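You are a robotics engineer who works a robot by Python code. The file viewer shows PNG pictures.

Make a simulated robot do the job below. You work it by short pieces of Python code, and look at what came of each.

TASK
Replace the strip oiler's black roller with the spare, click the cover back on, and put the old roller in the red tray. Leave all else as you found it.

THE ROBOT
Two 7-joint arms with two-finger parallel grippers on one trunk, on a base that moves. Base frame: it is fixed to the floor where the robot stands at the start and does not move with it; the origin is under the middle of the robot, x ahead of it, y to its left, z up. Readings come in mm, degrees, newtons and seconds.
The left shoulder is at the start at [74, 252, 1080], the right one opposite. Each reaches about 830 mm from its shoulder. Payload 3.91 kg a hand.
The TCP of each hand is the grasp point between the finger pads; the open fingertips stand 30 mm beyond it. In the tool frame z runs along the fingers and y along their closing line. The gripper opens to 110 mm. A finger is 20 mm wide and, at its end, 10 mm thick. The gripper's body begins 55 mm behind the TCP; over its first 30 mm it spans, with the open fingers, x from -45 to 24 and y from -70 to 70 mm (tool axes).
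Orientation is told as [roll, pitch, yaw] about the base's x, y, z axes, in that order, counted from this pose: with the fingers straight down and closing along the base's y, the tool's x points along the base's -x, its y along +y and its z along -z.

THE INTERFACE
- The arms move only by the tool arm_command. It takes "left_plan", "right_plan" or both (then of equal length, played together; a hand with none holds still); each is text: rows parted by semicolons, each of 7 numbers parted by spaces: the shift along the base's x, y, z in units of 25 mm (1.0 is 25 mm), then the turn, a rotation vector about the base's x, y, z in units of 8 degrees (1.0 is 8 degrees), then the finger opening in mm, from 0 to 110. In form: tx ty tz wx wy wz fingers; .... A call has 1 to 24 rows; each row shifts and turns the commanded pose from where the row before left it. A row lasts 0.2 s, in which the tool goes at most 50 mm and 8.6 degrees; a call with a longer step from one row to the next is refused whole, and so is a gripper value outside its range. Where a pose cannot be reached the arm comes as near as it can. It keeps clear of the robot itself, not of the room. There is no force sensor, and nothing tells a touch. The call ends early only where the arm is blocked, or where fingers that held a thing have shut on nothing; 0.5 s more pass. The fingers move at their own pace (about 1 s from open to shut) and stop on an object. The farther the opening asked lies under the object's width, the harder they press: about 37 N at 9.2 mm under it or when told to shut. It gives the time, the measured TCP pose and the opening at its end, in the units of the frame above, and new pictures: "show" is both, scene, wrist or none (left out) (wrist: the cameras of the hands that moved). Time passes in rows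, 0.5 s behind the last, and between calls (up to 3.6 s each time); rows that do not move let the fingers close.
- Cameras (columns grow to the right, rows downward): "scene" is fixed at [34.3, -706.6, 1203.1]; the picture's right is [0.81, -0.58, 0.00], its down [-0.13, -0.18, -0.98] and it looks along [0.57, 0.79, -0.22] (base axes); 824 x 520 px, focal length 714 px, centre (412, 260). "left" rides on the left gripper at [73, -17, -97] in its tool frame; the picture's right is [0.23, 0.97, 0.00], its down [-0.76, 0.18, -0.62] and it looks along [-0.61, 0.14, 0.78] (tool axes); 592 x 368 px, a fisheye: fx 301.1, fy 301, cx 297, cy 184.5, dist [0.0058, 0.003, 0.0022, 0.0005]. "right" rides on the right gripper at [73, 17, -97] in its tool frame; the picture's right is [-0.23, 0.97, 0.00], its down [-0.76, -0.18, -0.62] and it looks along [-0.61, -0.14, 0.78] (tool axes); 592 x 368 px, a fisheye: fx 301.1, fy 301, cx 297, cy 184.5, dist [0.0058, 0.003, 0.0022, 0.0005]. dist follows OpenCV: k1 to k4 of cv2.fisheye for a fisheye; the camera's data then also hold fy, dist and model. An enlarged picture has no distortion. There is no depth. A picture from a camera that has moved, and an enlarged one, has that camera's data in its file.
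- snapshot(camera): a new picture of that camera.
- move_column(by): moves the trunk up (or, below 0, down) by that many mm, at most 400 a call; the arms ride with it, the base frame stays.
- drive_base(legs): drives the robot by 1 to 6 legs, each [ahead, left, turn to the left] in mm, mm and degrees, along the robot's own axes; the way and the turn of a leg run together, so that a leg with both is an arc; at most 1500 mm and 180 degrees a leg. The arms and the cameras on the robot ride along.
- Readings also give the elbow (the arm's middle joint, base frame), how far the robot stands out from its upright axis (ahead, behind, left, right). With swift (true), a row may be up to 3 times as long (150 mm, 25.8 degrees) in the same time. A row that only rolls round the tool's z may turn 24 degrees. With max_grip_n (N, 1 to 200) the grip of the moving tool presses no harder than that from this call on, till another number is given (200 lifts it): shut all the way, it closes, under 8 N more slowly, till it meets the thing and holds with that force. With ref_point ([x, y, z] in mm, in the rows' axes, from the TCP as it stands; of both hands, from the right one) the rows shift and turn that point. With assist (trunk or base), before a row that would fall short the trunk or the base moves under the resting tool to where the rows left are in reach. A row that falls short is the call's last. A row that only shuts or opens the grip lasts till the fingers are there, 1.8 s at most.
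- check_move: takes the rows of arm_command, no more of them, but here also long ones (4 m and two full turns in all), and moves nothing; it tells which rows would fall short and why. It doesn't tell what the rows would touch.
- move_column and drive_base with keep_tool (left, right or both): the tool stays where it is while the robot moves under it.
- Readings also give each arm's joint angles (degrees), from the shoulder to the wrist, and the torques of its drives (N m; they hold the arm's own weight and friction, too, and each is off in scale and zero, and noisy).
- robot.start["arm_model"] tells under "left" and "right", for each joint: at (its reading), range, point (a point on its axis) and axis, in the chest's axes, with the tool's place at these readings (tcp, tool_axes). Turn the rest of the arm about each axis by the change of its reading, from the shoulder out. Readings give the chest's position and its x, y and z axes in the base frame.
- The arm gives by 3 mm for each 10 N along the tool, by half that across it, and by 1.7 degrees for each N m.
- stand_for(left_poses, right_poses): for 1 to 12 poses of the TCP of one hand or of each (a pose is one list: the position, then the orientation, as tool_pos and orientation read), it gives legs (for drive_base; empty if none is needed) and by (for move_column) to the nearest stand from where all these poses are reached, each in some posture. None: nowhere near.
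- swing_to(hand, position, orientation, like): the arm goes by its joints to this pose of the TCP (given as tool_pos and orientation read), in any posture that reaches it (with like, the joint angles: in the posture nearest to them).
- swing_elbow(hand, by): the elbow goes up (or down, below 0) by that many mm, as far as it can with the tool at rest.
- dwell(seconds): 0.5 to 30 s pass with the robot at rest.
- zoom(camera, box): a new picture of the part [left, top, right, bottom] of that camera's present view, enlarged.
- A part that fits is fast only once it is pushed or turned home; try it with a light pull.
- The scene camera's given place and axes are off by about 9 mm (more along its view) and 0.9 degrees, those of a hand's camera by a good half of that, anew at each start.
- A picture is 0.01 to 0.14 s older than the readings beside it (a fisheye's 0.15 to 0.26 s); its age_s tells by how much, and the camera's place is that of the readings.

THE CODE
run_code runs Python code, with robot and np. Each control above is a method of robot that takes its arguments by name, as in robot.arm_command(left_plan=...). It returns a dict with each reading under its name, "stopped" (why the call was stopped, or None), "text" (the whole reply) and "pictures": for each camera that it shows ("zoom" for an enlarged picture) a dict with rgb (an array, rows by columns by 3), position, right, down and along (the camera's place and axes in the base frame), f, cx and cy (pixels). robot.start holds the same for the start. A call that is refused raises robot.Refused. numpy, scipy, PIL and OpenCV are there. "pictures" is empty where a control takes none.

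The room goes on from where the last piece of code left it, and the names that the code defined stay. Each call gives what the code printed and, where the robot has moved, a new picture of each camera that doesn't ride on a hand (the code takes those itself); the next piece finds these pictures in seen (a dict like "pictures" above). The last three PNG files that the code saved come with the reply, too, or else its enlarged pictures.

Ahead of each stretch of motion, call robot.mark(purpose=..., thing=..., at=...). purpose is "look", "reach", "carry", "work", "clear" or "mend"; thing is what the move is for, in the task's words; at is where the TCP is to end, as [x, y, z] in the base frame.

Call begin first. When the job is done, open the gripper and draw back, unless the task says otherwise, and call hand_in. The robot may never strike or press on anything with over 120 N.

Request:
begin()

```text
The code runs in /workdir/runs/start0.
time_s: 0.0
left_tool_pos: [475.7, 33.4, 1138.3]
left_orientation: [-0.1, -0.1, 0.2]
left_grip_width: 110.0
left_joint angles: [148.8, 14.4, -84.2, 82.7, -64.3, 105.1, -106.9]
left_joint torques: [17.52, 0.84, 9.11, -3.36, -0.21, -0.14, -0.03]
left_elbow: [365.8, 304.6, 1237.5]
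right_tool_pos: [338.9, -325.5, 1173.4]
right_orientation: [0.0, 0.0, -0.1]
right_grip_width: 110.0
right_joint angles: [27.1, 124.2, 40.5, 114.8, -43.5, 101.7, -136.2]
right_joint torques: [6.3, 9.61, 4.94, -5.13, 0.0, 0.08, -0.05]
right_elbow: [110.5, -513.5, 1281.3]
trunk travel left (down, up): [-344.0, 171.0]
robot x, y, heading: [1.1, 1.0, 0.0]
stands out: [522.0, 308.0, 373.0, 597.0]
chest position: [56.9, -0.2, 1090.4]
chest axes: [[0.8558, 0.0, -0.5173], [0.0, 1.0, 0.0], [0.5173, 0.0, 0.8558]]
at 0 s; pictures: scene
```

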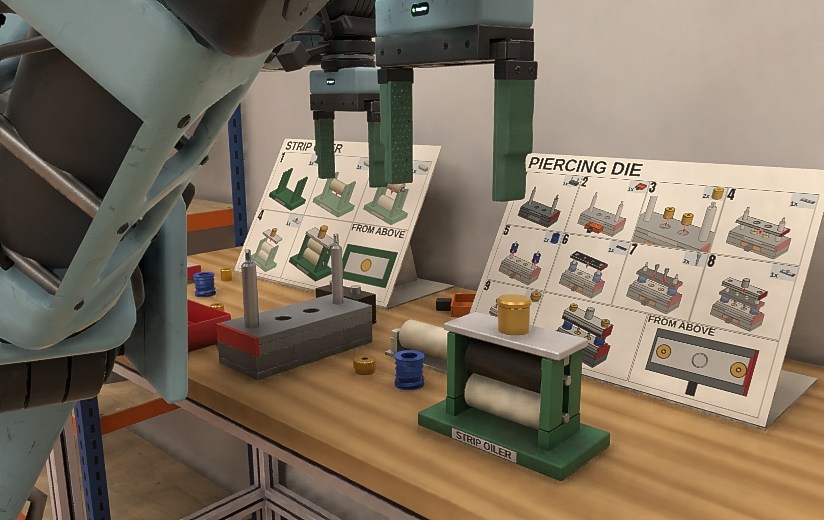

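```python
from PIL import Image
import json
def save(p,name):
    Image.fromarray(p['rgb']).save(name)
print({k:(v if k not in('pictures','text') else '') for k,v in robot.start.items()})
r=robot.zoom(camera='scene',box=[380,270,640,500]); save(r['pictures']['zoom'],'z1.png')
r=robot.zoom(camera='scene',box=[230,130,450,310]); save(r['pictures']['zoom'],'z2.png')
print({k:v for k,v in r['pictures']['zoom'].items() if k!='rgb'})
```

```text
{'stopped': None, 'text': '', 'time_s': 0.0, 'left_tool_pos': [475.7, 33.4, 1138.3], 'left_orientation': [-0.1, -0.1, 0.2], 'left_grip_width': 110.0, 'left_joint angles': [148.8, 14.4, -84.2, 82.7, -64.3, 105.1, -106.9], 'left_joint torques': [17.52, 0.84, 9.11, -3.36, -0.21, -0.14, -0.03], 'left_elbow': [365.8, 304.6, 1237.5], 'right_tool_pos': [338.9, -325.5, 1173.4], 'right_orientation': [0.0, 0.0, -0.1], 'right_grip_width': 110.0, 'right_joint angles': [27.1, 124.2, 40.5, 114.8, -43.5, 101.7, -136.2], 'right_joint torques': [6.3, 9.61, 4.94, -5.13, 0.0, 0.08, -0.05], 'right_elbow': [110.5, -513.5, 1281.3], 'trunk travel left (down, up)': [-344.0, 171.0], 'robot x, y, heading': [1.1, 1.0, 0.0], 'stands out': [522.0, 308.0, 373.0, 597.0], 'chest position': [56.9, -0.2, 1090.4], 'chest axes': [[0.8558, 0.0, -0.5173], [0.0, 1.0, 0.0], [0.5173, 0.0, 0.8558]], 'pictures': '', 'arm_model': {'left': {'at': [148.77, 14.44, -84.19, 82.67, -64.31, 105.06, -106.85], 'range': [[-66.0, 170.0], [-23.0, 147.0], [-147.0, 147.0], [2.0, 144.0], [-164.0, 164.0], [-115.0, 115.0], [-172.0, 172.0]], 'point': [[20.0, 182.0, 0.0], [20.0, 252.0, 0.0], [70.1, 276.9, 82.7], [188.4, 306.1, 283.5], [213.6, 226.4, 343.3], [235.7, 33.5, 420.2], [264.2, 33.4, 373.2]], 'axis': [[0.0, -1.0, 0.0], [-0.8551, 0.0, 0.5185], [-0.5021, -0.2494, -0.828], [0.8638, -0.098,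 -0.4943], [-0.1059, 0.9237, -0.3682], [0.8184, 0.2913, 0.4954], [-0.5179, 0.0004, 0.8554]], 'slides': [False, False, False, False, False, False, False], 'tcp': [334.1, 33.4, 257.7], 'tool_axes': [[-0.8554, -0.0015, -0.5179], [-0.0011, 1.0, -0.0011], [0.5179, -0.0004, -0.8554]]}, 'right': {'at': [27.08, 124.17, 40.47, 114.82, -43.47, 101.67, -136.22], 'range': [[-66.0, 170.0], [-23.0, 147.0], [-147.0, 147.0], [2.0, 144.0], [-164.0, 164.0], [-115.0, 115.0], [-172.0, 172.0]], 'point': [[20.0, -182.0, 0.0], [20.0, -252.0, 0.0], [-5.5, -334.6, 49.9], [-52.1, -516.4, 191.2], [-4.4, -467.7, 268.1], [100.1, -326.0, 380.6], [128.5, -326.0, 333.5]], 'axis': [[0.0, -1.0, 0.0], [-0.8904, 0.0, -0.4552], [-0.2556, -0.8274, 0.5001], [-0.8644, 0.4273, 0.265], [0.5002, 0.6782, 0.5384], [-0.5927, 0.7215, -0.3581], [0.5171, -0.0001, -0.8559]], 'slides': [False, False, False, False, False, False, False], 'tcp': [198.3, -326.0, 217.9], 'tool_axes': [[-0.8559, -0.0008, -0.5171], [-0.0007, 1.0, -0.0005], [0.5171, -0.0001, -0.8559]]}}}
{'position': array([  34.3, -706.6, 1203.1]), 'right': array([ 0.8114, -0.5845,  0.    ]), 'down': array([-0.1272, -0.1766, -0.976 ]), 'along': array([ 0.5705,  0.7919, -0.2177]), 'f': 2063.7, 'cx': 620.0, 'cy': 375.6, 'age_s': 0.02}
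at 0 s; pictures: z1.png, z2.png
```

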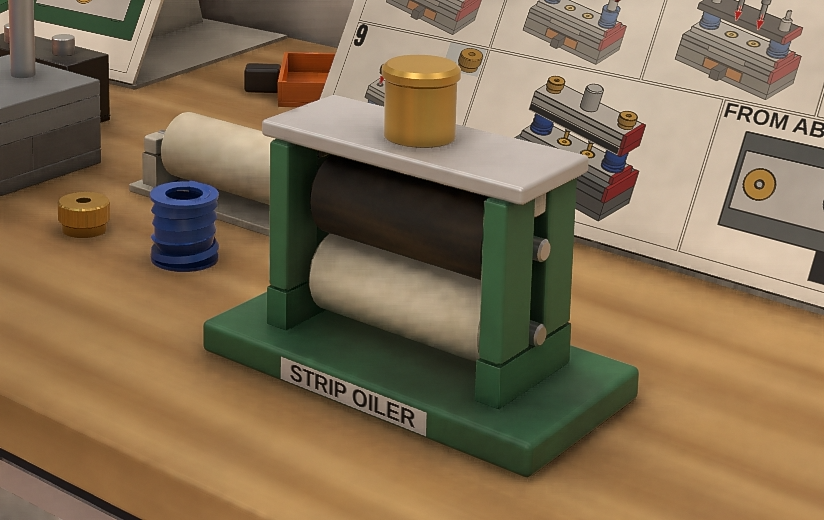

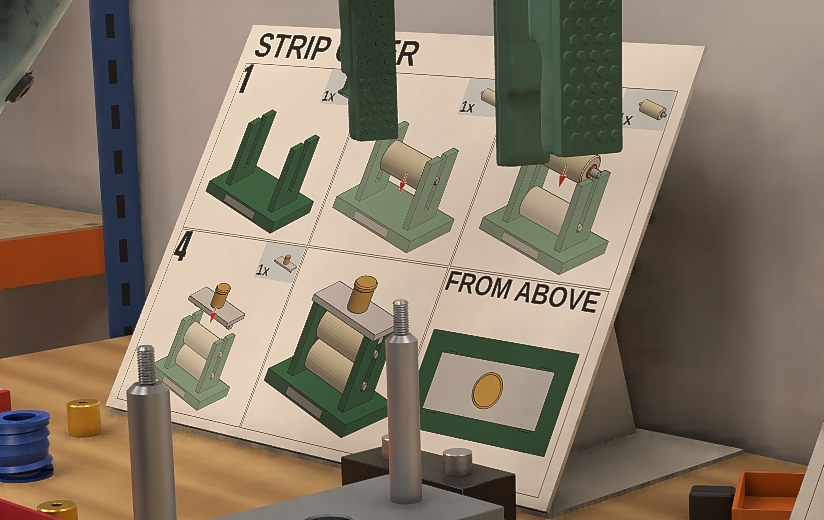

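```python
rl=robot.snapshot(camera='left'); rr=robot.snapshot(camera='right')
L0=rl['pictures']['left'];R0=rr['pictures']['right']
Image.fromarray(L0['rgb']).resize((1184,736),Image.LANCZOS).save('l0.png')
Image.fromarray(R0['rgb']).resize((1184,736),Image.LANCZOS).save('r0.png')
print({k:v for k,v in L0.items() if k!='rgb'})
print({k:v for k,v in R0.items() if k!='rgb'})
```

```text
{'position': array([ 402.7,   16.4, 1235.1]), 'right': array([-2.295e-01,  9.733e-01,  2.000e-04]), 'down': array([0.761 , 0.1793, 0.6234]), 'along': array([ 0.6068,  0.1432, -0.7818]), 'f': 301.1, 'cx': 297.0, 'cy': 184.5, 'fy': 301.0, 'dist': array([0.0058, 0.003 , 0.0022, 0.0005]), 'model': 'fisheye', 'age_s': 0.169}
{'position': array([ 266.4, -308. , 1270. ]), 'right': array([ 0.227 ,  0.9739, -0.0022]), 'down': array([ 0.7623, -0.1762,  0.6229]), 'along': array([ 0.6062, -0.143 , -0.7824]), 'f': 301.1, 'cx': 297.0, 'cy': 184.5, 'fy': 301.0, 'dist': array([0.0058, 0.003 , 0.0022, 0.0005]), 'model': 'fisheye', 'age_s': 0.161}
at 0 s; pictures: l0.png, r0.png
```

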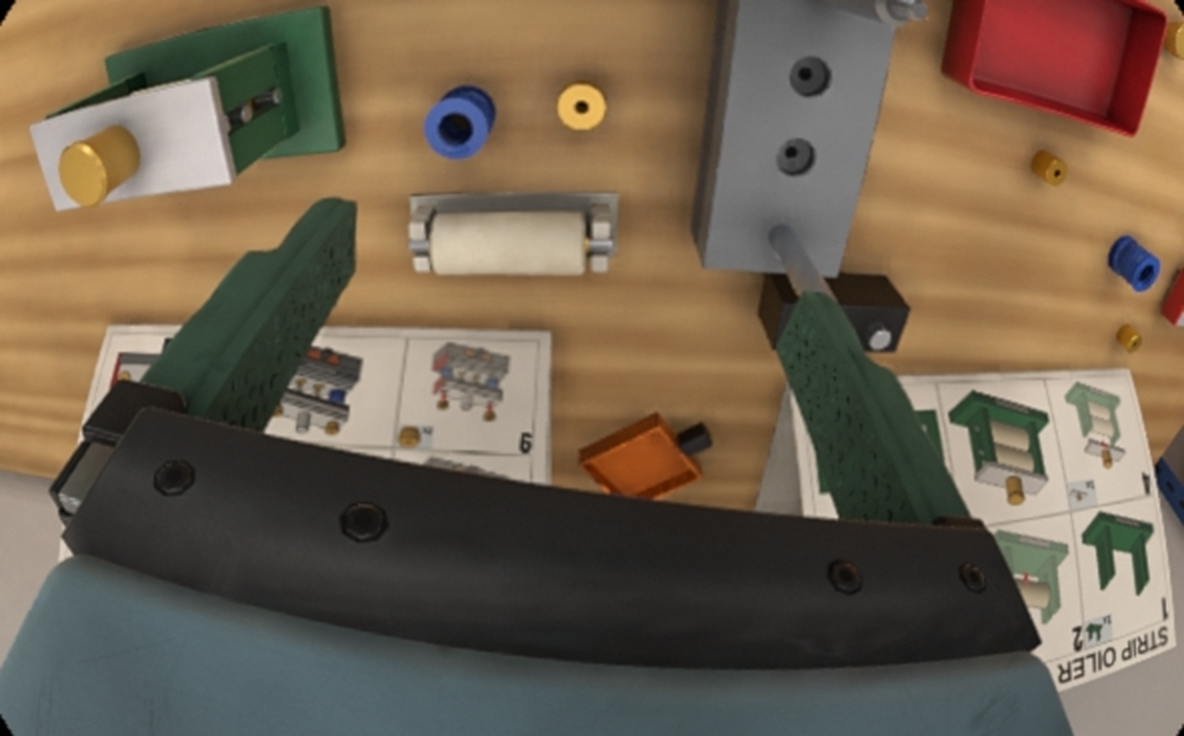

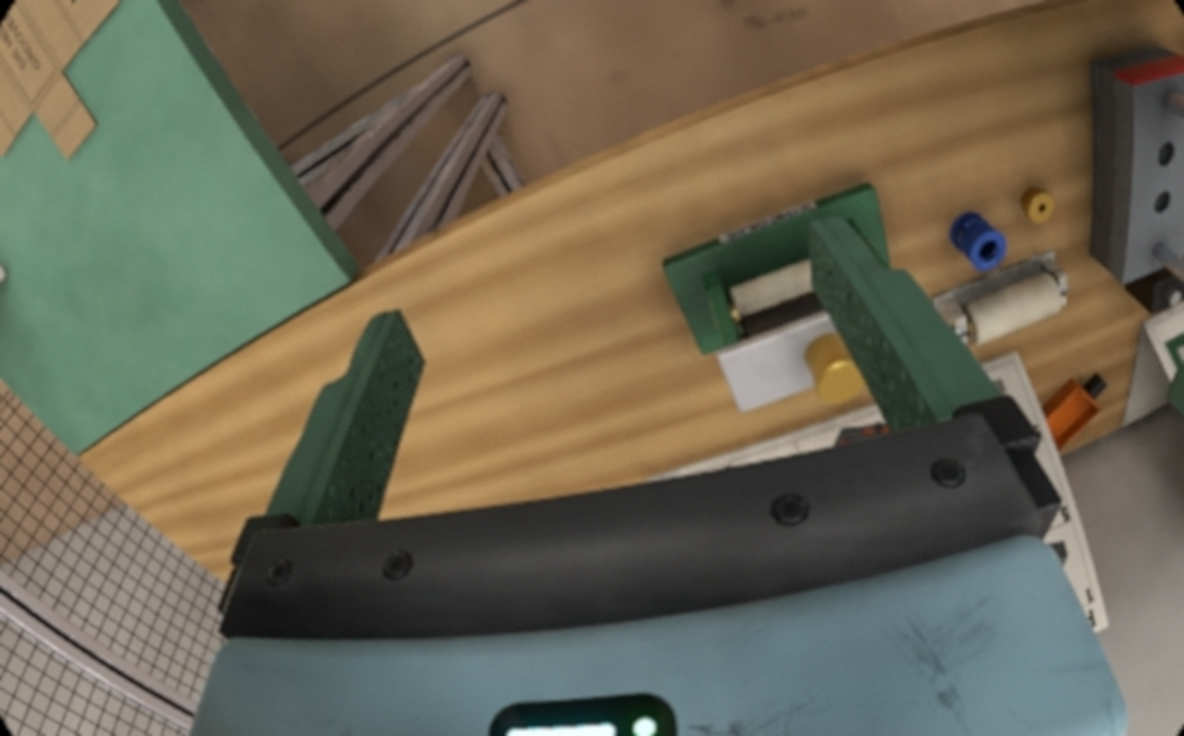

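```python
def Z(cam,box,name=None):
    r=robot.zoom(camera=cam,box=box); p=r['pictures']['zoom']
    if name: save(p,name)
    return p
a=Z('scene',[245,205,345,285],'z1.png')
b=Z('scene',[300,150,420,230],'z2.png')
c=Z('left',[440,175,592,350],'z3.png')
print({k:v for k,v in c.items() if k!='rgb'},c['rgb'].shape)
```

```text
{'position': array([ 402.7,   16.4, 1235.1]), 'right': array([-2.295e-01,  9.733e-01,  2.000e-04]), 'down': array([0.761 , 0.1793, 0.6234]), 'along': array([ 0.6068,  0.1432, -0.7818]), 'f': 484.6, 'cx': -249.0, 'cy': 71.3, 'age_s': 0.169} (592, 592, 3)
at 0 s; pictures: z1.png, z2.png, z3.png
```

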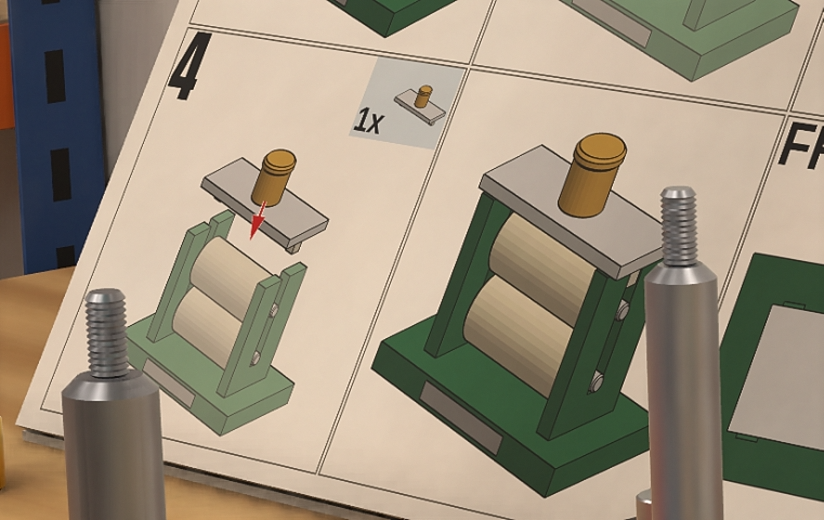

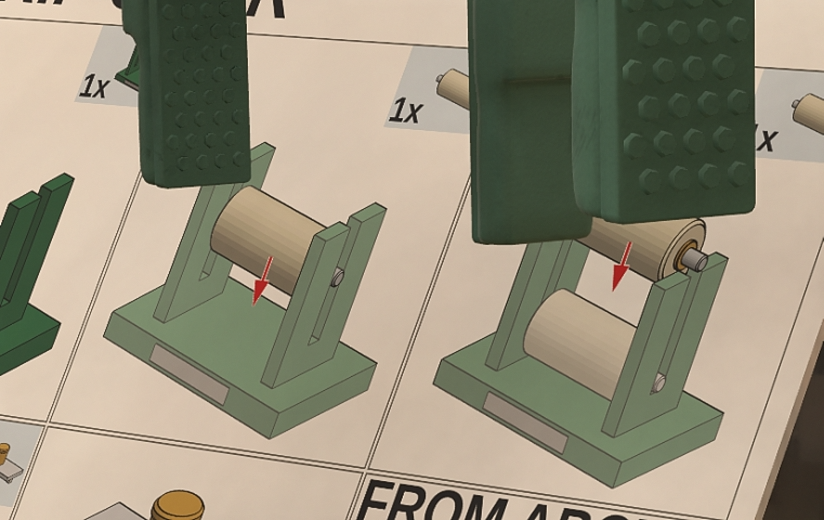

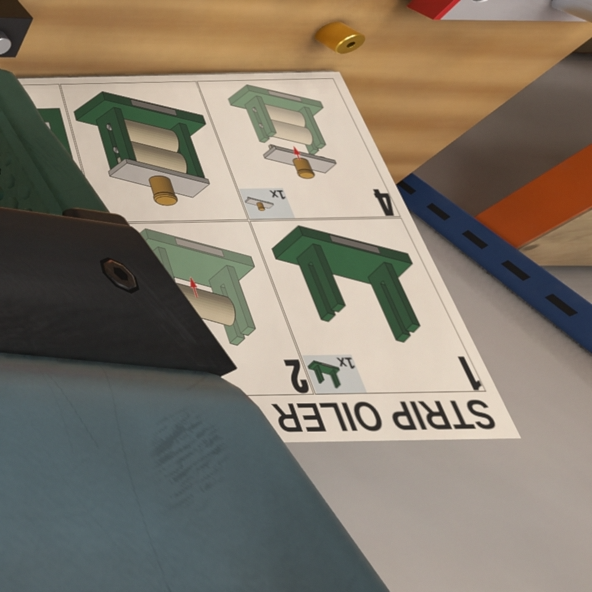

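```python
S1=Z('scene',[430,280,610,400],'z1.png')
L1=Z('left',[0,0,190,120],'z2.png')
R1=Z('right',[310,80,480,215],'z3.png')
for c in (S1,L1,R1): print({k:v for k,v in c.items() if k!='rgb'},c['rgb'].shape)
```

```text
{'position': array([  34.3, -706.6, 1203.1]), 'right': array([ 0.8114, -0.5845,  0.    ]), 'down': array([-0.1272, -0.1766, -0.976 ]), 'along': array([ 0.5705,  0.7919, -0.2177]), 'f': 3095.5, 'cx': -56.0, 'cy': -86.7, 'age_s': 0.02} (520, 824, 3)
{'position': array([ 402.7,   16.4, 1235.1]), 'right': array([-2.295e-01,  9.733e-01,  2.000e-04]), 'down': array([0.761 , 0.1793, 0.6234]), 'along': array([ 0.6068,  0.1432, -0.7818]), 'f': 308.8, 'cx': 662.0, 'cy': 662.0, 'age_s': 0.169} (592, 592, 3)
{'position': array([ 266.4, -308. , 1270. ]), 'right': array([ 0.227 ,  0.9739, -0.0022]), 'down': array([ 0.7623, -0.1762,  0.6229]), 'along': array([ 0.6062, -0.143 , -0.7824]), 'f': 865.5, 'cx': -37.7, 'cy': 425.4, 'age_s': 0.161} (592, 592, 3)
at 0 s; pictures: z1.png, z2.png, z3.png
```

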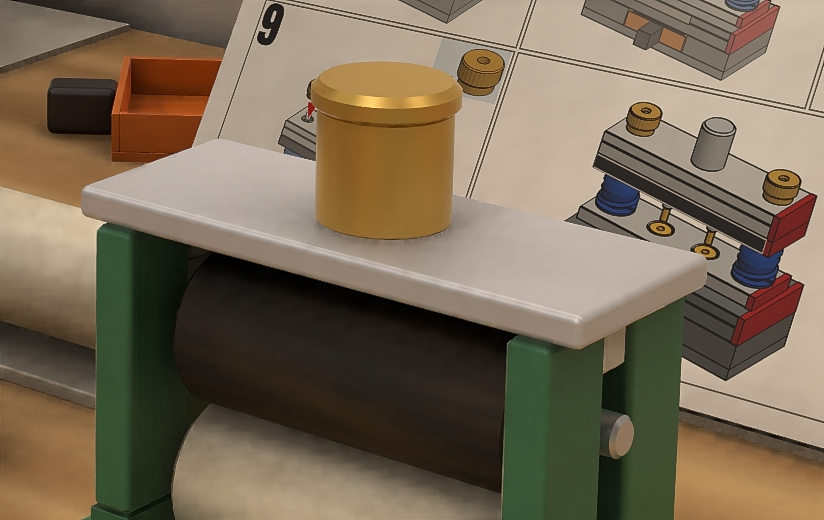

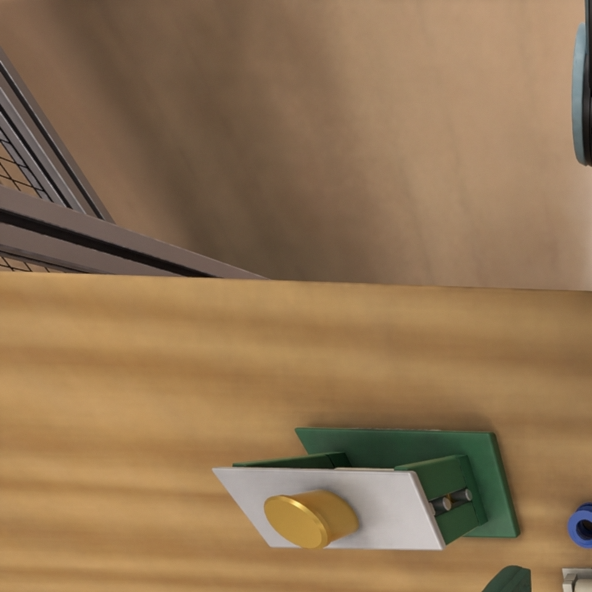

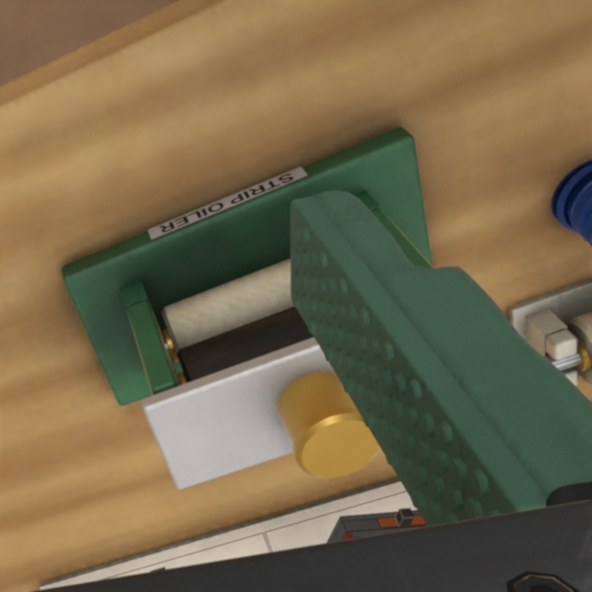

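```python
import cv2
def ray(c,u,v):
    if c.get('model')=='fisheye':
        K=np.array([[c['f'],0,c['cx']],[0,c['fy'],c['cy']],[0,0,1.]])
        xd=(u-c['cx'])/c['f']; yd=(v-c['cy'])/c['fy']; td=np.hypot(xd,yd); t=td; k=c['dist']
        for i in range(20): t=td/(1+k[0]*t**2+k[1]*t**4+k[2]*t**6+k[3]*t**8)
        d=np.array([np.sin(t)*xd/td,np.sin(t)*yd/td,np.cos(t)])
    else: d=np.array([(u-c['cx'])/c['f'],(v-c['cy'])/c['f'],1.])
    w=d[0]*np.array(c['right'])+d[1]*np.array(c['down'])+d[2]*np.array(c['along'])
    return np.array(c['position'],float),w/np.linalg.norm(w)
def proj(c,P):
    d=np.array(P,float)-c['position']; x,y,z=d@c['right'],d@c['down'],d@c['along']
    if c.get('model')=='fisheye':
        r=np.hypot(x,y); t=np.arctan2(r,z);k=c['dist']; td=t*(1+k[0]*t**2+k[1]*t**4+k[2]*t**6+k[3]*t**8)
        return np.array([c['cx']+c['f']*td*x/r,c['cy']+c['fy']*td*y/r])
    return np.array([c['cx']+c['f']*x/z,c['cy']+c['f']*y/z])
def tri(*obs):
    A=np.zeros((3,3));b=np.zeros(3);rs=[ray(*o) for o in obs]
    for p,d in rs:
        M=np.eye(3)-np.outer(d,d);A+=M;b+=M@p
    X=np.linalg.solve(A,b)
    return X.round(1),[round(float(np.linalg.norm(np.cross(X-p,d))),1) for p,d in rs]
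def onz(c,u,v,z):
    p,d=ray(c,u,v); return (p+d*(z-p[2])/d[2]).round(1)
S0=robot.start['pictures']['scene']
L2=Z('left',[15,20,135,115],'z1.png')
L3=Z('left',[195,75,325,155],'z2.png')
S2=Z('scene',[370,300,490,400],'z3.png')
for c in (L2,L3,S2): print({k:v for k,v in c.items() if k in('f','cx','cy')},c['rgb'].shape)
```

```text
{'f': 612.9, 'cx': 963.9, 'cy': 656.9} (592, 592, 3)
{'f': 1269.2, 'cx': 468.2, 'cy': 609.9} (592, 592, 3)
{'f': 3714.6, 'cx': 318.4, 'cy': -208.0} (520, 824, 3)
at 0 s; pictures: z1.png, z2.png, z3.png
```

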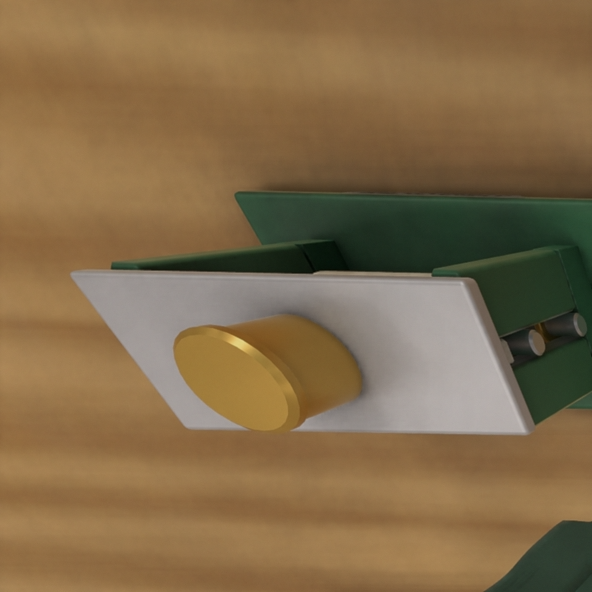

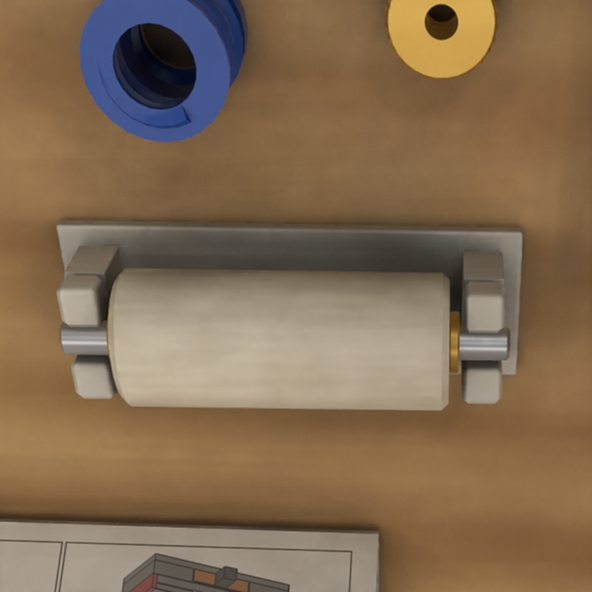

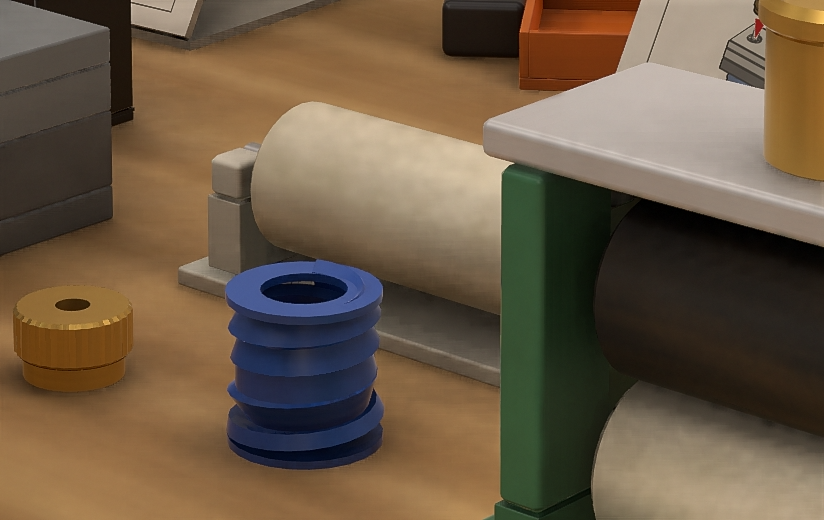

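```python
print('NR',tri((S1,580,319),(L2,71,272),(R1,144,405)),tri((L2,71,272),(R1,144,405)))
print('NL',tri((S1,82,187),(L2,468,279)))
print('FL',tri((S1,219,138),(L2,531,433)))
print('FR',tri((S1,707,255),(L2,187,429),(R1,179,489)),tri((L2,187,429),(R1,179,489)))
print('knob',tri((S1,386,79),(L2,231,378),(R1,338,448)),tri((L2,231,378),(R1,338,448)))
S3=Z('scene',[380,270,640,500])
print('base NR',tri((S3,529,449),(L1,295,429),(R1,63,272)),tri((L1,295,429),(R1,63,272)))
print('base NL',tri((S3,204,322),(L1,492,432),(R1,412,136)),tri((L1,492,432),(R1,412,136)))
print('base FR',tri((S3,638,367),(R1,121,405)))
print('nut',tri((S2,72,304),(L3,441,21),(R0,1041/2,207/2)),tri((L3,441,21),(R0,1041/2,207/2)))
print('blue',tri((S2,304,289),(L3,154,66),(R0,989/2,250/2)),tri((L3,154,66),(R0,989/2,250/2)))
print('cradle NL',tri((S2,179,268),(L3,523,232)))
R2=Z('right',[455,110,545,190],'z1.png')
L4=Z('left',[460,0,592,85],'z2.png')
S4=Z('scene',[160,250,320,380],'z3.png')
```

```text
NR (array([ 502. , -284.9,  978.4]), [0.6, 2.1, 2.6]) (array([ 501.6, -284.5,  978.7]), [2.3, 2.3])
NL (array([ 474.7, -150.7,  977.6]), [0.7, 0.7])
FL (array([ 528.1, -139.2,  977.8]), [0.3, 0.3])
FR (array([ 555. , -273.7,  978.6]), [0.4, 2.8, 3.2]) (array([ 554.9, -273.6,  978.4]), [3.0, 3.0])
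knob (array([ 513.2, -214.3, 1011.8]), [1.1, 1.5, 2.2]) (array([ 513.9, -214.8, 1010.2]), [1.6, 1.6])
base NR (array([ 487.2, -308.3,  879.1]), [0.4, 2.4, 2.8]) (array([ 486.9, -308.1,  879.3]), [2.6, 2.6])
base NL (array([ 452. , -137.5,  877.1]), [2.3, 2.9, 3.2]) (array([ 453. , -138. ,  871.5]), [1.9, 1.9])
base FR (array([ 575.4, -289.4,  881. ]), [1.6, 1.6])
nut (array([488.7,  26.5, 878.5]), [4.0, 2.9, 5.8]) (array([492.5,  29.6, 866. ]), [0.7, 0.7])
blue (array([510. , -41.4, 899.1]), [3.0, 2.0, 4.2]) (array([512.9, -40.7, 891.1]), [0.4, 0.4])
cradle NL (array([544.2,  65.9, 868.4]), [1.2, 1.2])
at 0 s; pictures: z1.png, z2.png, z3.png
```

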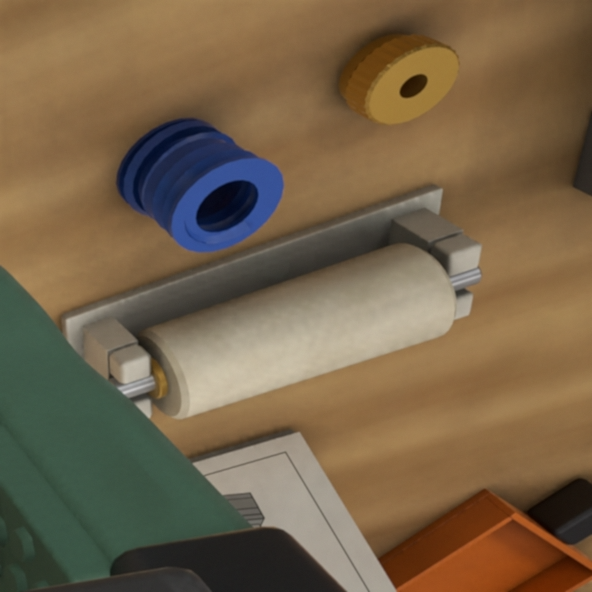

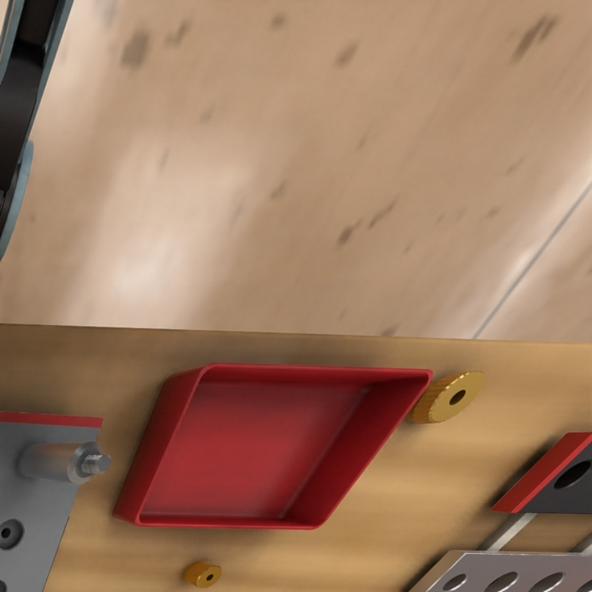

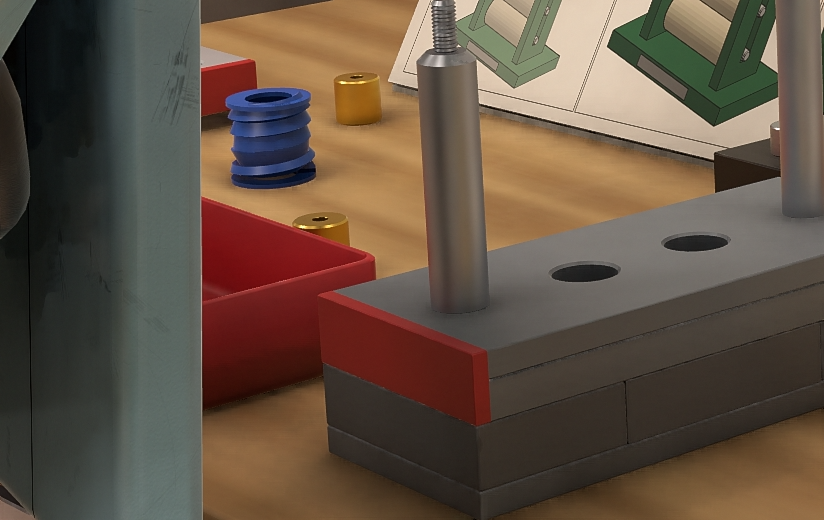

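```python
FRa=Z('right',[150,140,230,220]);FRb=Z('right',[390,95,470,175])
FLa=Z('left',[115,85,195,165]);FLb=Z('left',[375,130,455,210])
Image.fromarray(np.hstack([FRa['rgb'],FRb['rgb']])).save('z1.png')
Image.fromarray(np.hstack([FLa['rgb'],FLb['rgb']])).save('z2.png')
SF=Z('scene',[300,50,550,210],'z3.png')
from scipy.spatial.transform import Rotation as Rot
R00=np.diag([-1.,1,-1])
def Rtool(o): return Rot.from_euler('xyz',o,degrees=True).as_matrix()@R00
st=robot.start
for h,cs in (('right',(FRa,FRb)),('left',(FLa,FLb))):
    T=np.array(st[h+'_tool_pos']);Rm=Rtool(st[h+'_orientation'])
    for c,s in zip(cs,(-1,1)):
        print(h,s,[proj(c,T+Rm@np.array([x,s*y,30])).round() for x,y in((10,55),(-10,55),(10,65))],[proj(SF,T+Rm@np.array([x,s*y,30])).round() for x,y in((10,55),(-10,55),(10,65),(-10,65))])
```

```text
right -1 [array([294.,  86.]), array([404., 288.]), array([175., 111.])] [array([625., 488.]), array([703., 480.]), array([661., 494.]), array([739., 486.])]
right 1 [array([116., 130.]), array([114., 351.]), array([250., 102.])] [array([300., 435.]), array([372., 429.]), array([276., 431.]), array([347., 425.])]
left -1 [array([530., 206.]), array([532., 416.]), array([402., 180.])] [array([226., 443.]), array([274., 439.]), array([242., 446.]), array([290., 442.])]
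left 1 [array([206., 166.]), array([100., 360.]), array([320., 190.])] [array([ 73., 417.]), array([118., 413.]), array([ 60., 415.]), array([105., 411.])]
at 0 s; pictures: z1.png, z2.png, z3.png
```

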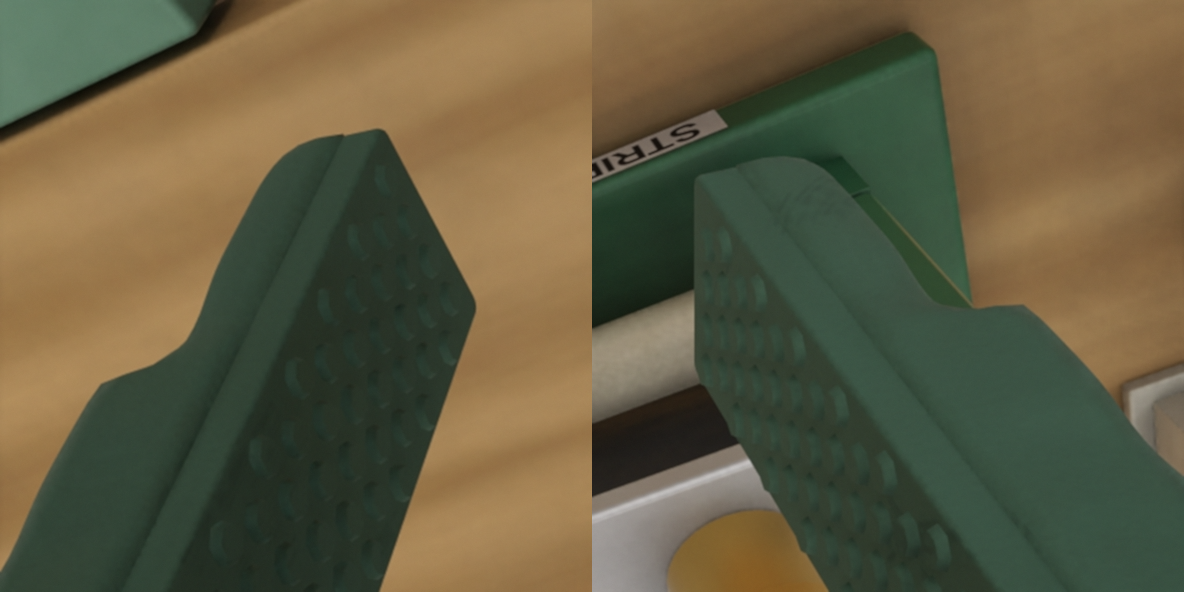

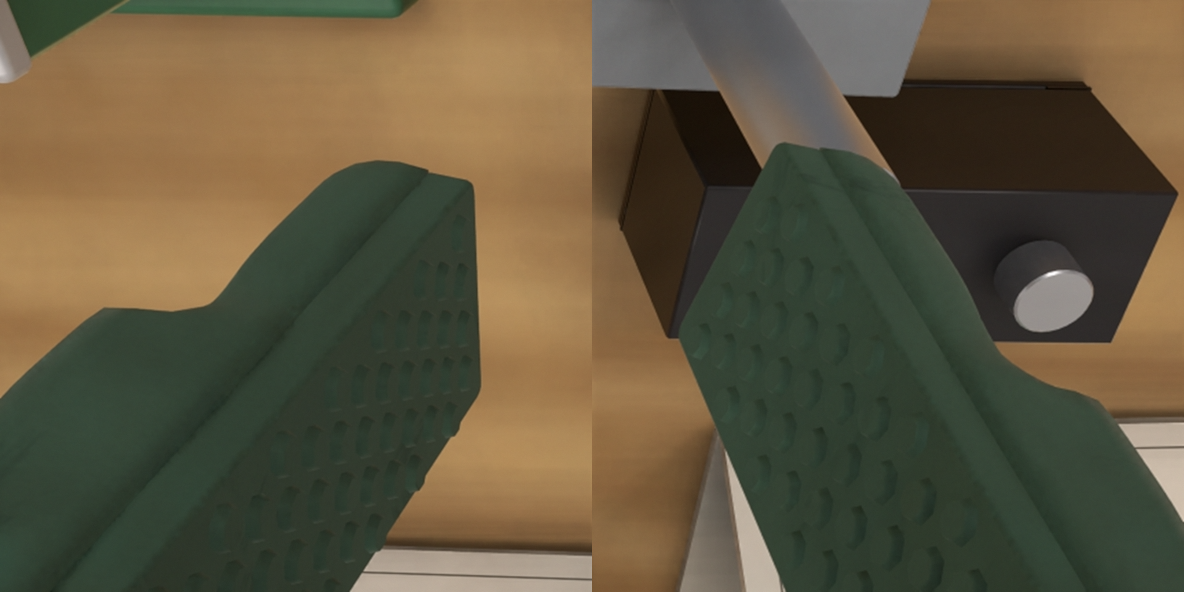

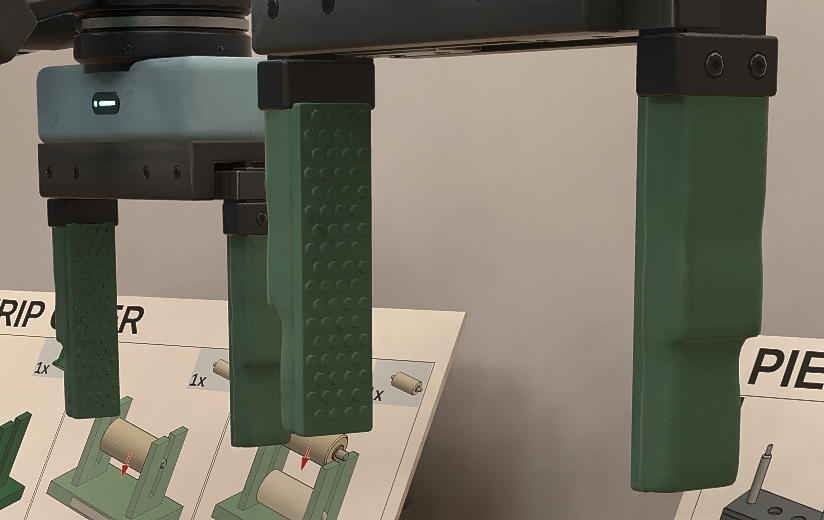

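```python
from scipy.optimize import least_squares
for c in (S0,S1,S2,S3,S4,SF): c['cam']='scene';c['view']='s'
for c in (L0,L1,L2,L3,L4,FLa,FLb): c['cam']='left';c['view']='l0'
for c in (R0,R1,R2,FRa,FRb): c['cam']='right';c['view']='r0'
VIEW={'l0':(np.array(st['left_tool_pos']),Rtool(st['left_orientation'])),'r0':(np.array(st['right_tool_pos']),Rtool(st['right_orientation']))}
# known points: (picture,u,v,view,tool point)
KN=[(FRa,383,128,'r0',(10,-55,30)),(FRa,477,307,'r0',(-10,-55,30)),(FRb,103,178,'r0',(10,55,30)),(FRb,103,372,'r0',(-10,55,30)),
(FLa,473,181,'l0',(10,-55,30)),(FLa,481,390,'l0',(-10,-55,30)),(FLb,189,142,'l0',(10,55,30)),(FLb,86,332,'l0',(-10,55,30)),
(SF,631,490,'r0',(10,-55,30)),(SF,303,436,'r0',(10,55,30)),(SF,372,432,'r0',(-10,55,30)),(SF,231,446,'l0',(10,-55,30)),(SF,76,418,'l0',(10,55,30)),(SF,120,416,'l0',(-10,55,30))]
PT={'cNR':[(S1,580,319),(L2,71,272),(R1,144,405)],'cNL':[(S1,82,187),(L2,468,279)],'cFL':[(S1,219,138),(L2,531,433)],
'cFR':[(S1,707,255),(L2,187,429),(R1,179,489)],'knob':[(S1,386,79),(L2,231,378),(R1,338,448)],
'bNR':[(S3,529,449),(L2,235,194),(R1,63,272)],'bNL':[(S3,204,322),(L1,492,432),(R1,413,139)],'bFR':[(S3,638,367),(R1,121,405)],
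'nut':[(S2,72,304),(L3,441,21),(R2,413,86)],'blue':[(S2,304,289),(L3,154,66),(R2,226,206)],
'crNL':[(S2,179,268),(L3,523,232),(R2,442,189)],'crNR':[(L3,57,225),(R2,64,320)],
'axL':[(L3,509,344),(R2,480,274)]}
def corr(c,p,vp=None):
    d=dict(c);M=np.array([c['right'],c['down'],c['along']]).T
    pos=np.array(c['position'])+M@p[:3]; M2=M@Rot.from_rotvec(np.radians(p[3:])).as_matrix()
    if vp is not None:
        T=VIEW[c['view']][0];Q=Rot.from_rotvec(np.radians(vp[3:])).as_matrix()
        pos=T+vp[:3]+Q@(pos-T);M2=Q@M2
    d['position']=pos;d['right'],d['down'],d['along']=M2.T
    return d
CAM={k:np.zeros(6) for k in('scene','left','right')};VP={}
def BA(extra=None):
    global CAM,X,VP
    names=list(PT);vs=list(VIEW)
    x0=np.concatenate([CAM[k] for k in CAM]+[np.zeros(6) for v in vs]+[tri(*PT[n])[0] for n in names])
    def un(x):
        C={k:x[6*i:6*i+6] for i,k in enumerate(CAM)};V={v:x[18+6*i:24+6*i] for i,v in enumerate(vs)}
        o=18+6*len(vs);return C,V,{n:x[o+3*i:o+3*i+3] for i,n in enumerate(names)}
    def f(x,det=False):
        C,V,P=un(x);r=[];cache={};D={}
        def cc(c):
            if id(c) not in cache: cache[id(c)]=corr(c,C[c['cam']],V.get(c['view']))
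            return cache[id(c)]
        def e(c,u,v,Pw):
            k=cc(c);p,d=ray(k,u,v);return np.cross(Pw-p,d)
        for i,(c,u,v,vw,tp) in enumerate(KN):
            T,Rm=VIEW[vw];Pw=T+V[vw][:3]+Rot.from_rotvec(np.radians(V[vw][3:])).apply(Rm@np.array(tp,float));q=e(c,u,v,Pw);r+=list(q/0.4);D[i]=np.linalg.norm(q).round(1)
        for n in names:
            D[n]=[]
            for c,u,v in PT[n]: q=e(c,u,v,P[n]);r+=list(q/0.4);D[n].append(float(np.linalg.norm(q).round(1)))
        r+=list(C['scene']/[5,5,8,.55,.55,.55])+list(C['left']/[3,3,4,.3,.3,.3])+list(C['right']/[3,3,4,.3,.3,.3])
        for v in vs: r+=list(V[v]/[.3,.3,.3,.08,.08,.08])
        if extra: r+=extra(P)
        return D if det else np.array(r)
    s=least_squares(f,x0,loss='soft_l1',f_scale=2);CAM,VP,X=un(s.x);D=f(s.x,True)
    for k in CAM: print(k,CAM[k].round(2))
    for k in VP: print(k,VP[k].round(2))
    print([float(D[i]) for i in range(len(KN))])
    for n in names: print(n,X[n].round(1),D[n])
ex=lambda P:[(P['cNR'][2]-P[k][2])/.3 for k in('cNL','cFL','cFR')]+[(P['bNR'][2]-P[k][2])/.4 for k in('bNL','bFR')]
BA(ex)
def K(c): return corr(c,CAM[c['cam']],VP.get(c.get('view')))
```

```text
scene [-1.49 -1.42 -4.37 -0.13  0.    0.44]
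left [2.11 1.92 3.87 0.12 0.14 0.42]
right [ -5.1   -2.22 -11.05  -0.44   0.64   0.5 ]
l0 [ 0.07 -0.23 -0.13  0.03  0.02  0.  ]
r0 [-0.06  0.23  0.12  0.04 -0.03  0.08]
[0.7, 0.1, 0.1, 0.5, 0.4, 0.5, 0.6, 0.3, 0.5, 0.4, 0.8, 0.6, 0.3, 0.5]
cNR [ 504.3 -281.7  975.3] [0.2, 0.4, 0.8]
cNL [ 476.1 -146.1  975.3] [0.6, 0.6]
cFL [ 529.6 -135.1  975.3] [0.4, 0.5]
cFR [ 558.3 -270.4  975.5] [0.2, 0.6, 0.2]
knob [ 515.9 -209.6 1009.9] [0.3, 0.5, 0.3]
bNR [ 488.9 -305.1  874.8] [0.3, 1.2, 1.7]
bNL [ 453.7 -131.   874.9] [0.4, 2.2, 1.7]
bFR [ 581.8 -284.9  875. ] [0.3, 0.3]
nut [489.7  33.9 879.4] [0.3, 0.4, 0.2]
blue [511.5 -34.6 898.9] [0.2, 0.4, 0.1]
crNL [545.5  70.8 866. ] [0.3, 0.1, 0.3]
crNR [574.4 -64.9 865.9] [0.2, 0.2]
axL [567.4  71.1 895.9] [0.1, 0.1]
at 0 s; pictures: none, as the robot has not moved
```

```python
print('table', tri((K(S3),529,476),(K(R1),63,268)))
for n,(u,v) in dict(a=(208,365),b=(432,371),c=(320,527),d=(135,525)).items(): print('tray rim',n,onz(K(L4),u,v,900))
print('tray corner',tri((K(S4),372,257),(K(L4),135,525)))
print('card',onz(K(L3),380,532,864),onz(K(L3),0,522,864),onz(K(S0),767,428,863))
print('post',tri((K(S4),447,56),(K(L4),87,462)))
print('axR',onz(K(L3),62,338,895.9))
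# axle ends in the oiler: intersect with the oiler's mid plane
C0=np.array([517.1,-208.3,0]);a=np.radians(11.85);U=np.array([np.cos(a),np.sin(a),0]);V=np.array([-np.sin(a),np.cos(a),0])
def onpl(c,u,v,P,n):
    p,d=ray(c,u,v);return p+d*((P-p)@n)/(d@n)
def loc(P): return np.array([(P-C0)@U,(P-C0)@V,P[2]]).round(1)
print('upper axle',loc(onpl(K(S1),621,436,C0,U)),'lower',loc(onpl(K(S3),540,335,C0,U)))
print('base bottom',loc(onpl(K(S3),529,476,X['bNR'],V)))
print('tab',loc(onpl(K(S1),604,372,C0-V*65,V)),loc(onpl(K(S1),624,361,C0-V*65,V)),loc(onpl(K(S1),626,327,C0-V*65,V)))
def rowsto(p0,o0,p1,o1,g):
    w=(Rot.from_euler('xyz',o1,degrees=True)*Rot.from_euler('xyz',o0,degrees=True).inv()).as_rotvec(degrees=True)
    return ' '.join('%.3f'%x for x in [*((np.array(p1)-p0)/25),*(w/8),g])
def chk(h,seq,s):
    p,o=np.array(s[h+'_tool_pos']),s[h+'_orientation'];rows=[]
    for q in seq:
        rows.append(rowsto(p,o,q[:3],[0,0,q[3]],70));p,o=np.array(q[:3],float),[0,0,q[3]]
    print(robot.check_move(**{h+'_plan':';'.join(rows)})['text'])
chk('right',[(516,-209,1065,12),(516,-209,1008,12),(516,-209,1050,12),(500,-450,1080,12)],st)
for y in(101.85,-78.15):
    chk('left',[(517,-100,1080,y),(517,-208,1030,y),(517,-208,960,y),(517,-208,1030,y),(580,0,1030,y),(580,0,912,y),(580,0,1050,y),(420,330,1050,y),(420,330,905,y)],st)
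```

```text
table (array([ 491.7, -303.9,  861.2]), [0.6, 0.6])
tray rim a [306.3 237.5 900. ]
tray rim b [273.1 393.3 900. ]
tray rim c [366.1 415.9 900. ]
tray rim d [401.3 256.  900. ]
tray corner (array([400.1, 256.3, 900.9]), [1.5, 1.5])
card [663.5  49.3 864. ] [688.7 -81.5 864. ] [ 742.2 -361.7  863. ]
post (array([ 382.5,  137.2, 1000.8]), [0.0, 0.0])
axR [594.4 -55.5 895.9]
upper axle [ -0.  -64.9 939.1] lower [ -0.  -64.9 900. ]
base bottom [-46.7 -88.9 862.1]
tab [ -8.8 -65.  956.8] [-3.00e-01 -6.50e+01  9.57e+02] [-1.000e-01 -6.500e+01  9.648e+02]
every row is in reach
left hand would fall short: row 1, 2, 3, 4, 5 (row 1: the arm would meet the robot's body; short by 3.0 mm and 2.0 degrees; another posture of the arm reaches the last pose; with assist the robot looks for a place from which the rows are in reach)
left hand would fall short: row 1, 2, 3, 4, 5, 6, 7, 8, 9 (row 1: joint 6, 7 at its end (1 is at the shoulder); short by 27.0 mm and 14.0 degrees; another posture of the arm reaches the last pose; with assist the robot looks for a place from which the rows are in reach)
at 0 s; pictures: scene
```

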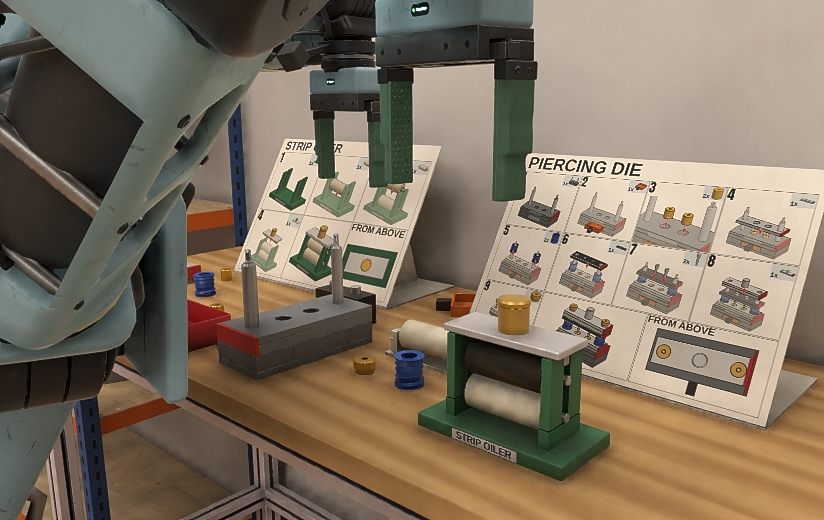

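```python
for seq in ([(517,-208,1030,101.85),(517,-208,956,101.85)],[(540,-50,1080,101.85)],[(580,8,1030,102.3),(580,8,912,102.3)],[(580,8,1030,102.3),(517,-208,1030,101.85),(517,-208,956,101.85)],[(517,-208,1030,12),(517,-208,956,12)]):
    print(seq);chk('left',seq,st)
for y in(101.85,-78.15):
    chk('right',[(517,-208,1050,y),(517,-208,956,y),(517,-208,1030,y),(580,8,1030,y),(580,8,912,y),(580,8,1080,y),(337,326,1080,y),(337,326,905,y)],st)
print(robot.stand_for(left_poses=[[517,-208,1030,0,0,101.85],[517,-208,956,0,0,101.85],[580,8,912,0,0,102],[337,326,905,0,0,102]],right_poses=[[517,-208,1008,0,0,12]])['text'])
```

```text
[(517, -208, 1030, 101.85), (517, -208, 956, 101.85)]
left hand would fall short: row 1, 2 (row 1: the arm would meet the robot's body; short by 112.0 mm and 43.0 degrees; no clear posture reaches the last pose from here; it does with the base 0.0 mm ahead and -100.0 to the left; it does with the tool turned by [-16.0, -25.0, 0.0] degrees about the base axes; with assist the robot looks for a place from which the rows are in reach)
[(540, -50, 1080, 101.85)]
every row is in reach
[(580, 8, 1030, 102.3), (580, 8, 912, 102.3)]
every row is in reach
[(580, 8, 1030, 102.3), (517, -208, 1030, 101.85), (517, -208, 956, 101.85)]
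left hand would fall short: row 2, 3 (row 2: the arm would meet the robot's body; short by 130.0 mm and 0.0 degrees; no clear posture reaches the last pose from here; it does with the base 0.0 mm ahead and -100.0 to the left; it does with the tool turned by [-16.0, -25.0, 0.0] degrees about the base axes; with assist the robot looks for a place from which the rows are in reach)
[(517, -208, 1030, 12), (517, -208, 956, 12)]
left hand would fall short: row 1, 2 (row 1: the arm would meet the robot's body; short by 114.0 mm and 5.0 degrees; no clear posture reaches the last pose from here; it does with the base 0.0 mm ahead and -100.0 to the left; it does with the tool turned by [-29.0, -6.0, 0.0] degrees about the base axes; with assist the robot looks for a place from which the rows are in reach)
right hand would fall short: row 1, 2, 3, 4, 5, 6, 7, 8 (row 1: joint 6, 7 at its end (1 is at the shoulder); short by 109.0 mm and 45.0 degrees; no clear posture reaches the last pose from here; it does with the base 0.0 mm ahead and 200.0 to the left; with assist the robot looks for a place from which the rows are in reach)
right hand would fall short: row 4, 5, 6, 7, 8 (row 4: joint 2 at its end (1 is at the shoulder); short by 177.0 mm and 0.0 degrees; no clear posture reaches the last pose from here; it does with the base 0.0 mm ahead and 200.0 to the left; with assist the robot looks for a place from which the rows are in reach)
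legs: [[75.0, -150.0, 0.0]]
by: 100.0
at 0 s; pictures: scene
```

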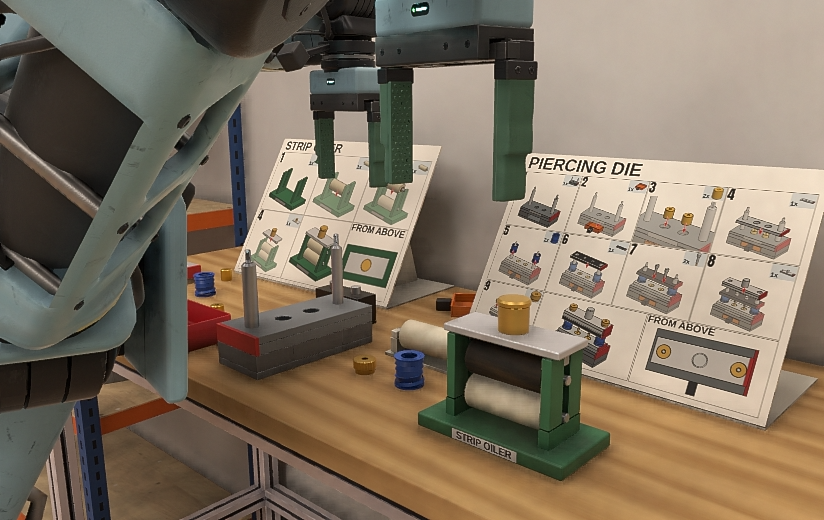

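```python
for u,v in((357,275),(160,0),(80,455),(520,190),(800,75),(1030,5)): print((u,v),onz(K(R0),u/2,v/2,862))
for u,v in((460,60),(495,97)): print('foot',(u,v),onz(K(R0),u/2,v/2,0))
for u,v in((0,325),(590,342)): print('edge',onz(K(L4),u,v,862))
a=Z('right',[100,0,420,150],'z1.png')
b=Z('left',[150,0,450,100],'z2.png')
c=Z('scene',[0,320,400,520],'z3.png')
LP=[[517,-208,1040,0,0,101.85],[517,-208,956,0,0,101.85],[580,8,912,0,0,102],[337,326,905,0,0,102]]
print(robot.stand_for(left_poses=LP[:2])['text'])
print(robot.stand_for(left_poses=LP)['text'])
```

```text
(357, 275) [ 441.8 -549.5  862. ]
(160, 0) [ 168.6 -613.9  862. ]
(80, 455) [  567.1 -1104.1   862. ]
(520, 190) [ 407.8 -396.3  862. ]
(800, 75) [ 362.  -182.3  862. ]
(1030, 5) [318.1  18.5 862. ]
foot (460, 60) [ 398.  -612.4    0. ]
foot (495, 97) [ 497.9 -564.8    0. ]
edge [312.6  96.6 862. ]
edge [219.5 533.9 862. ]
legs: [[150.0, -75.0, 0.0]]
by: 0.0
legs: [[75.0, -150.0, 0.0]]
by: 0.0
at 0 s; pictures: scene, z1.png, z2.png, z3.png
```

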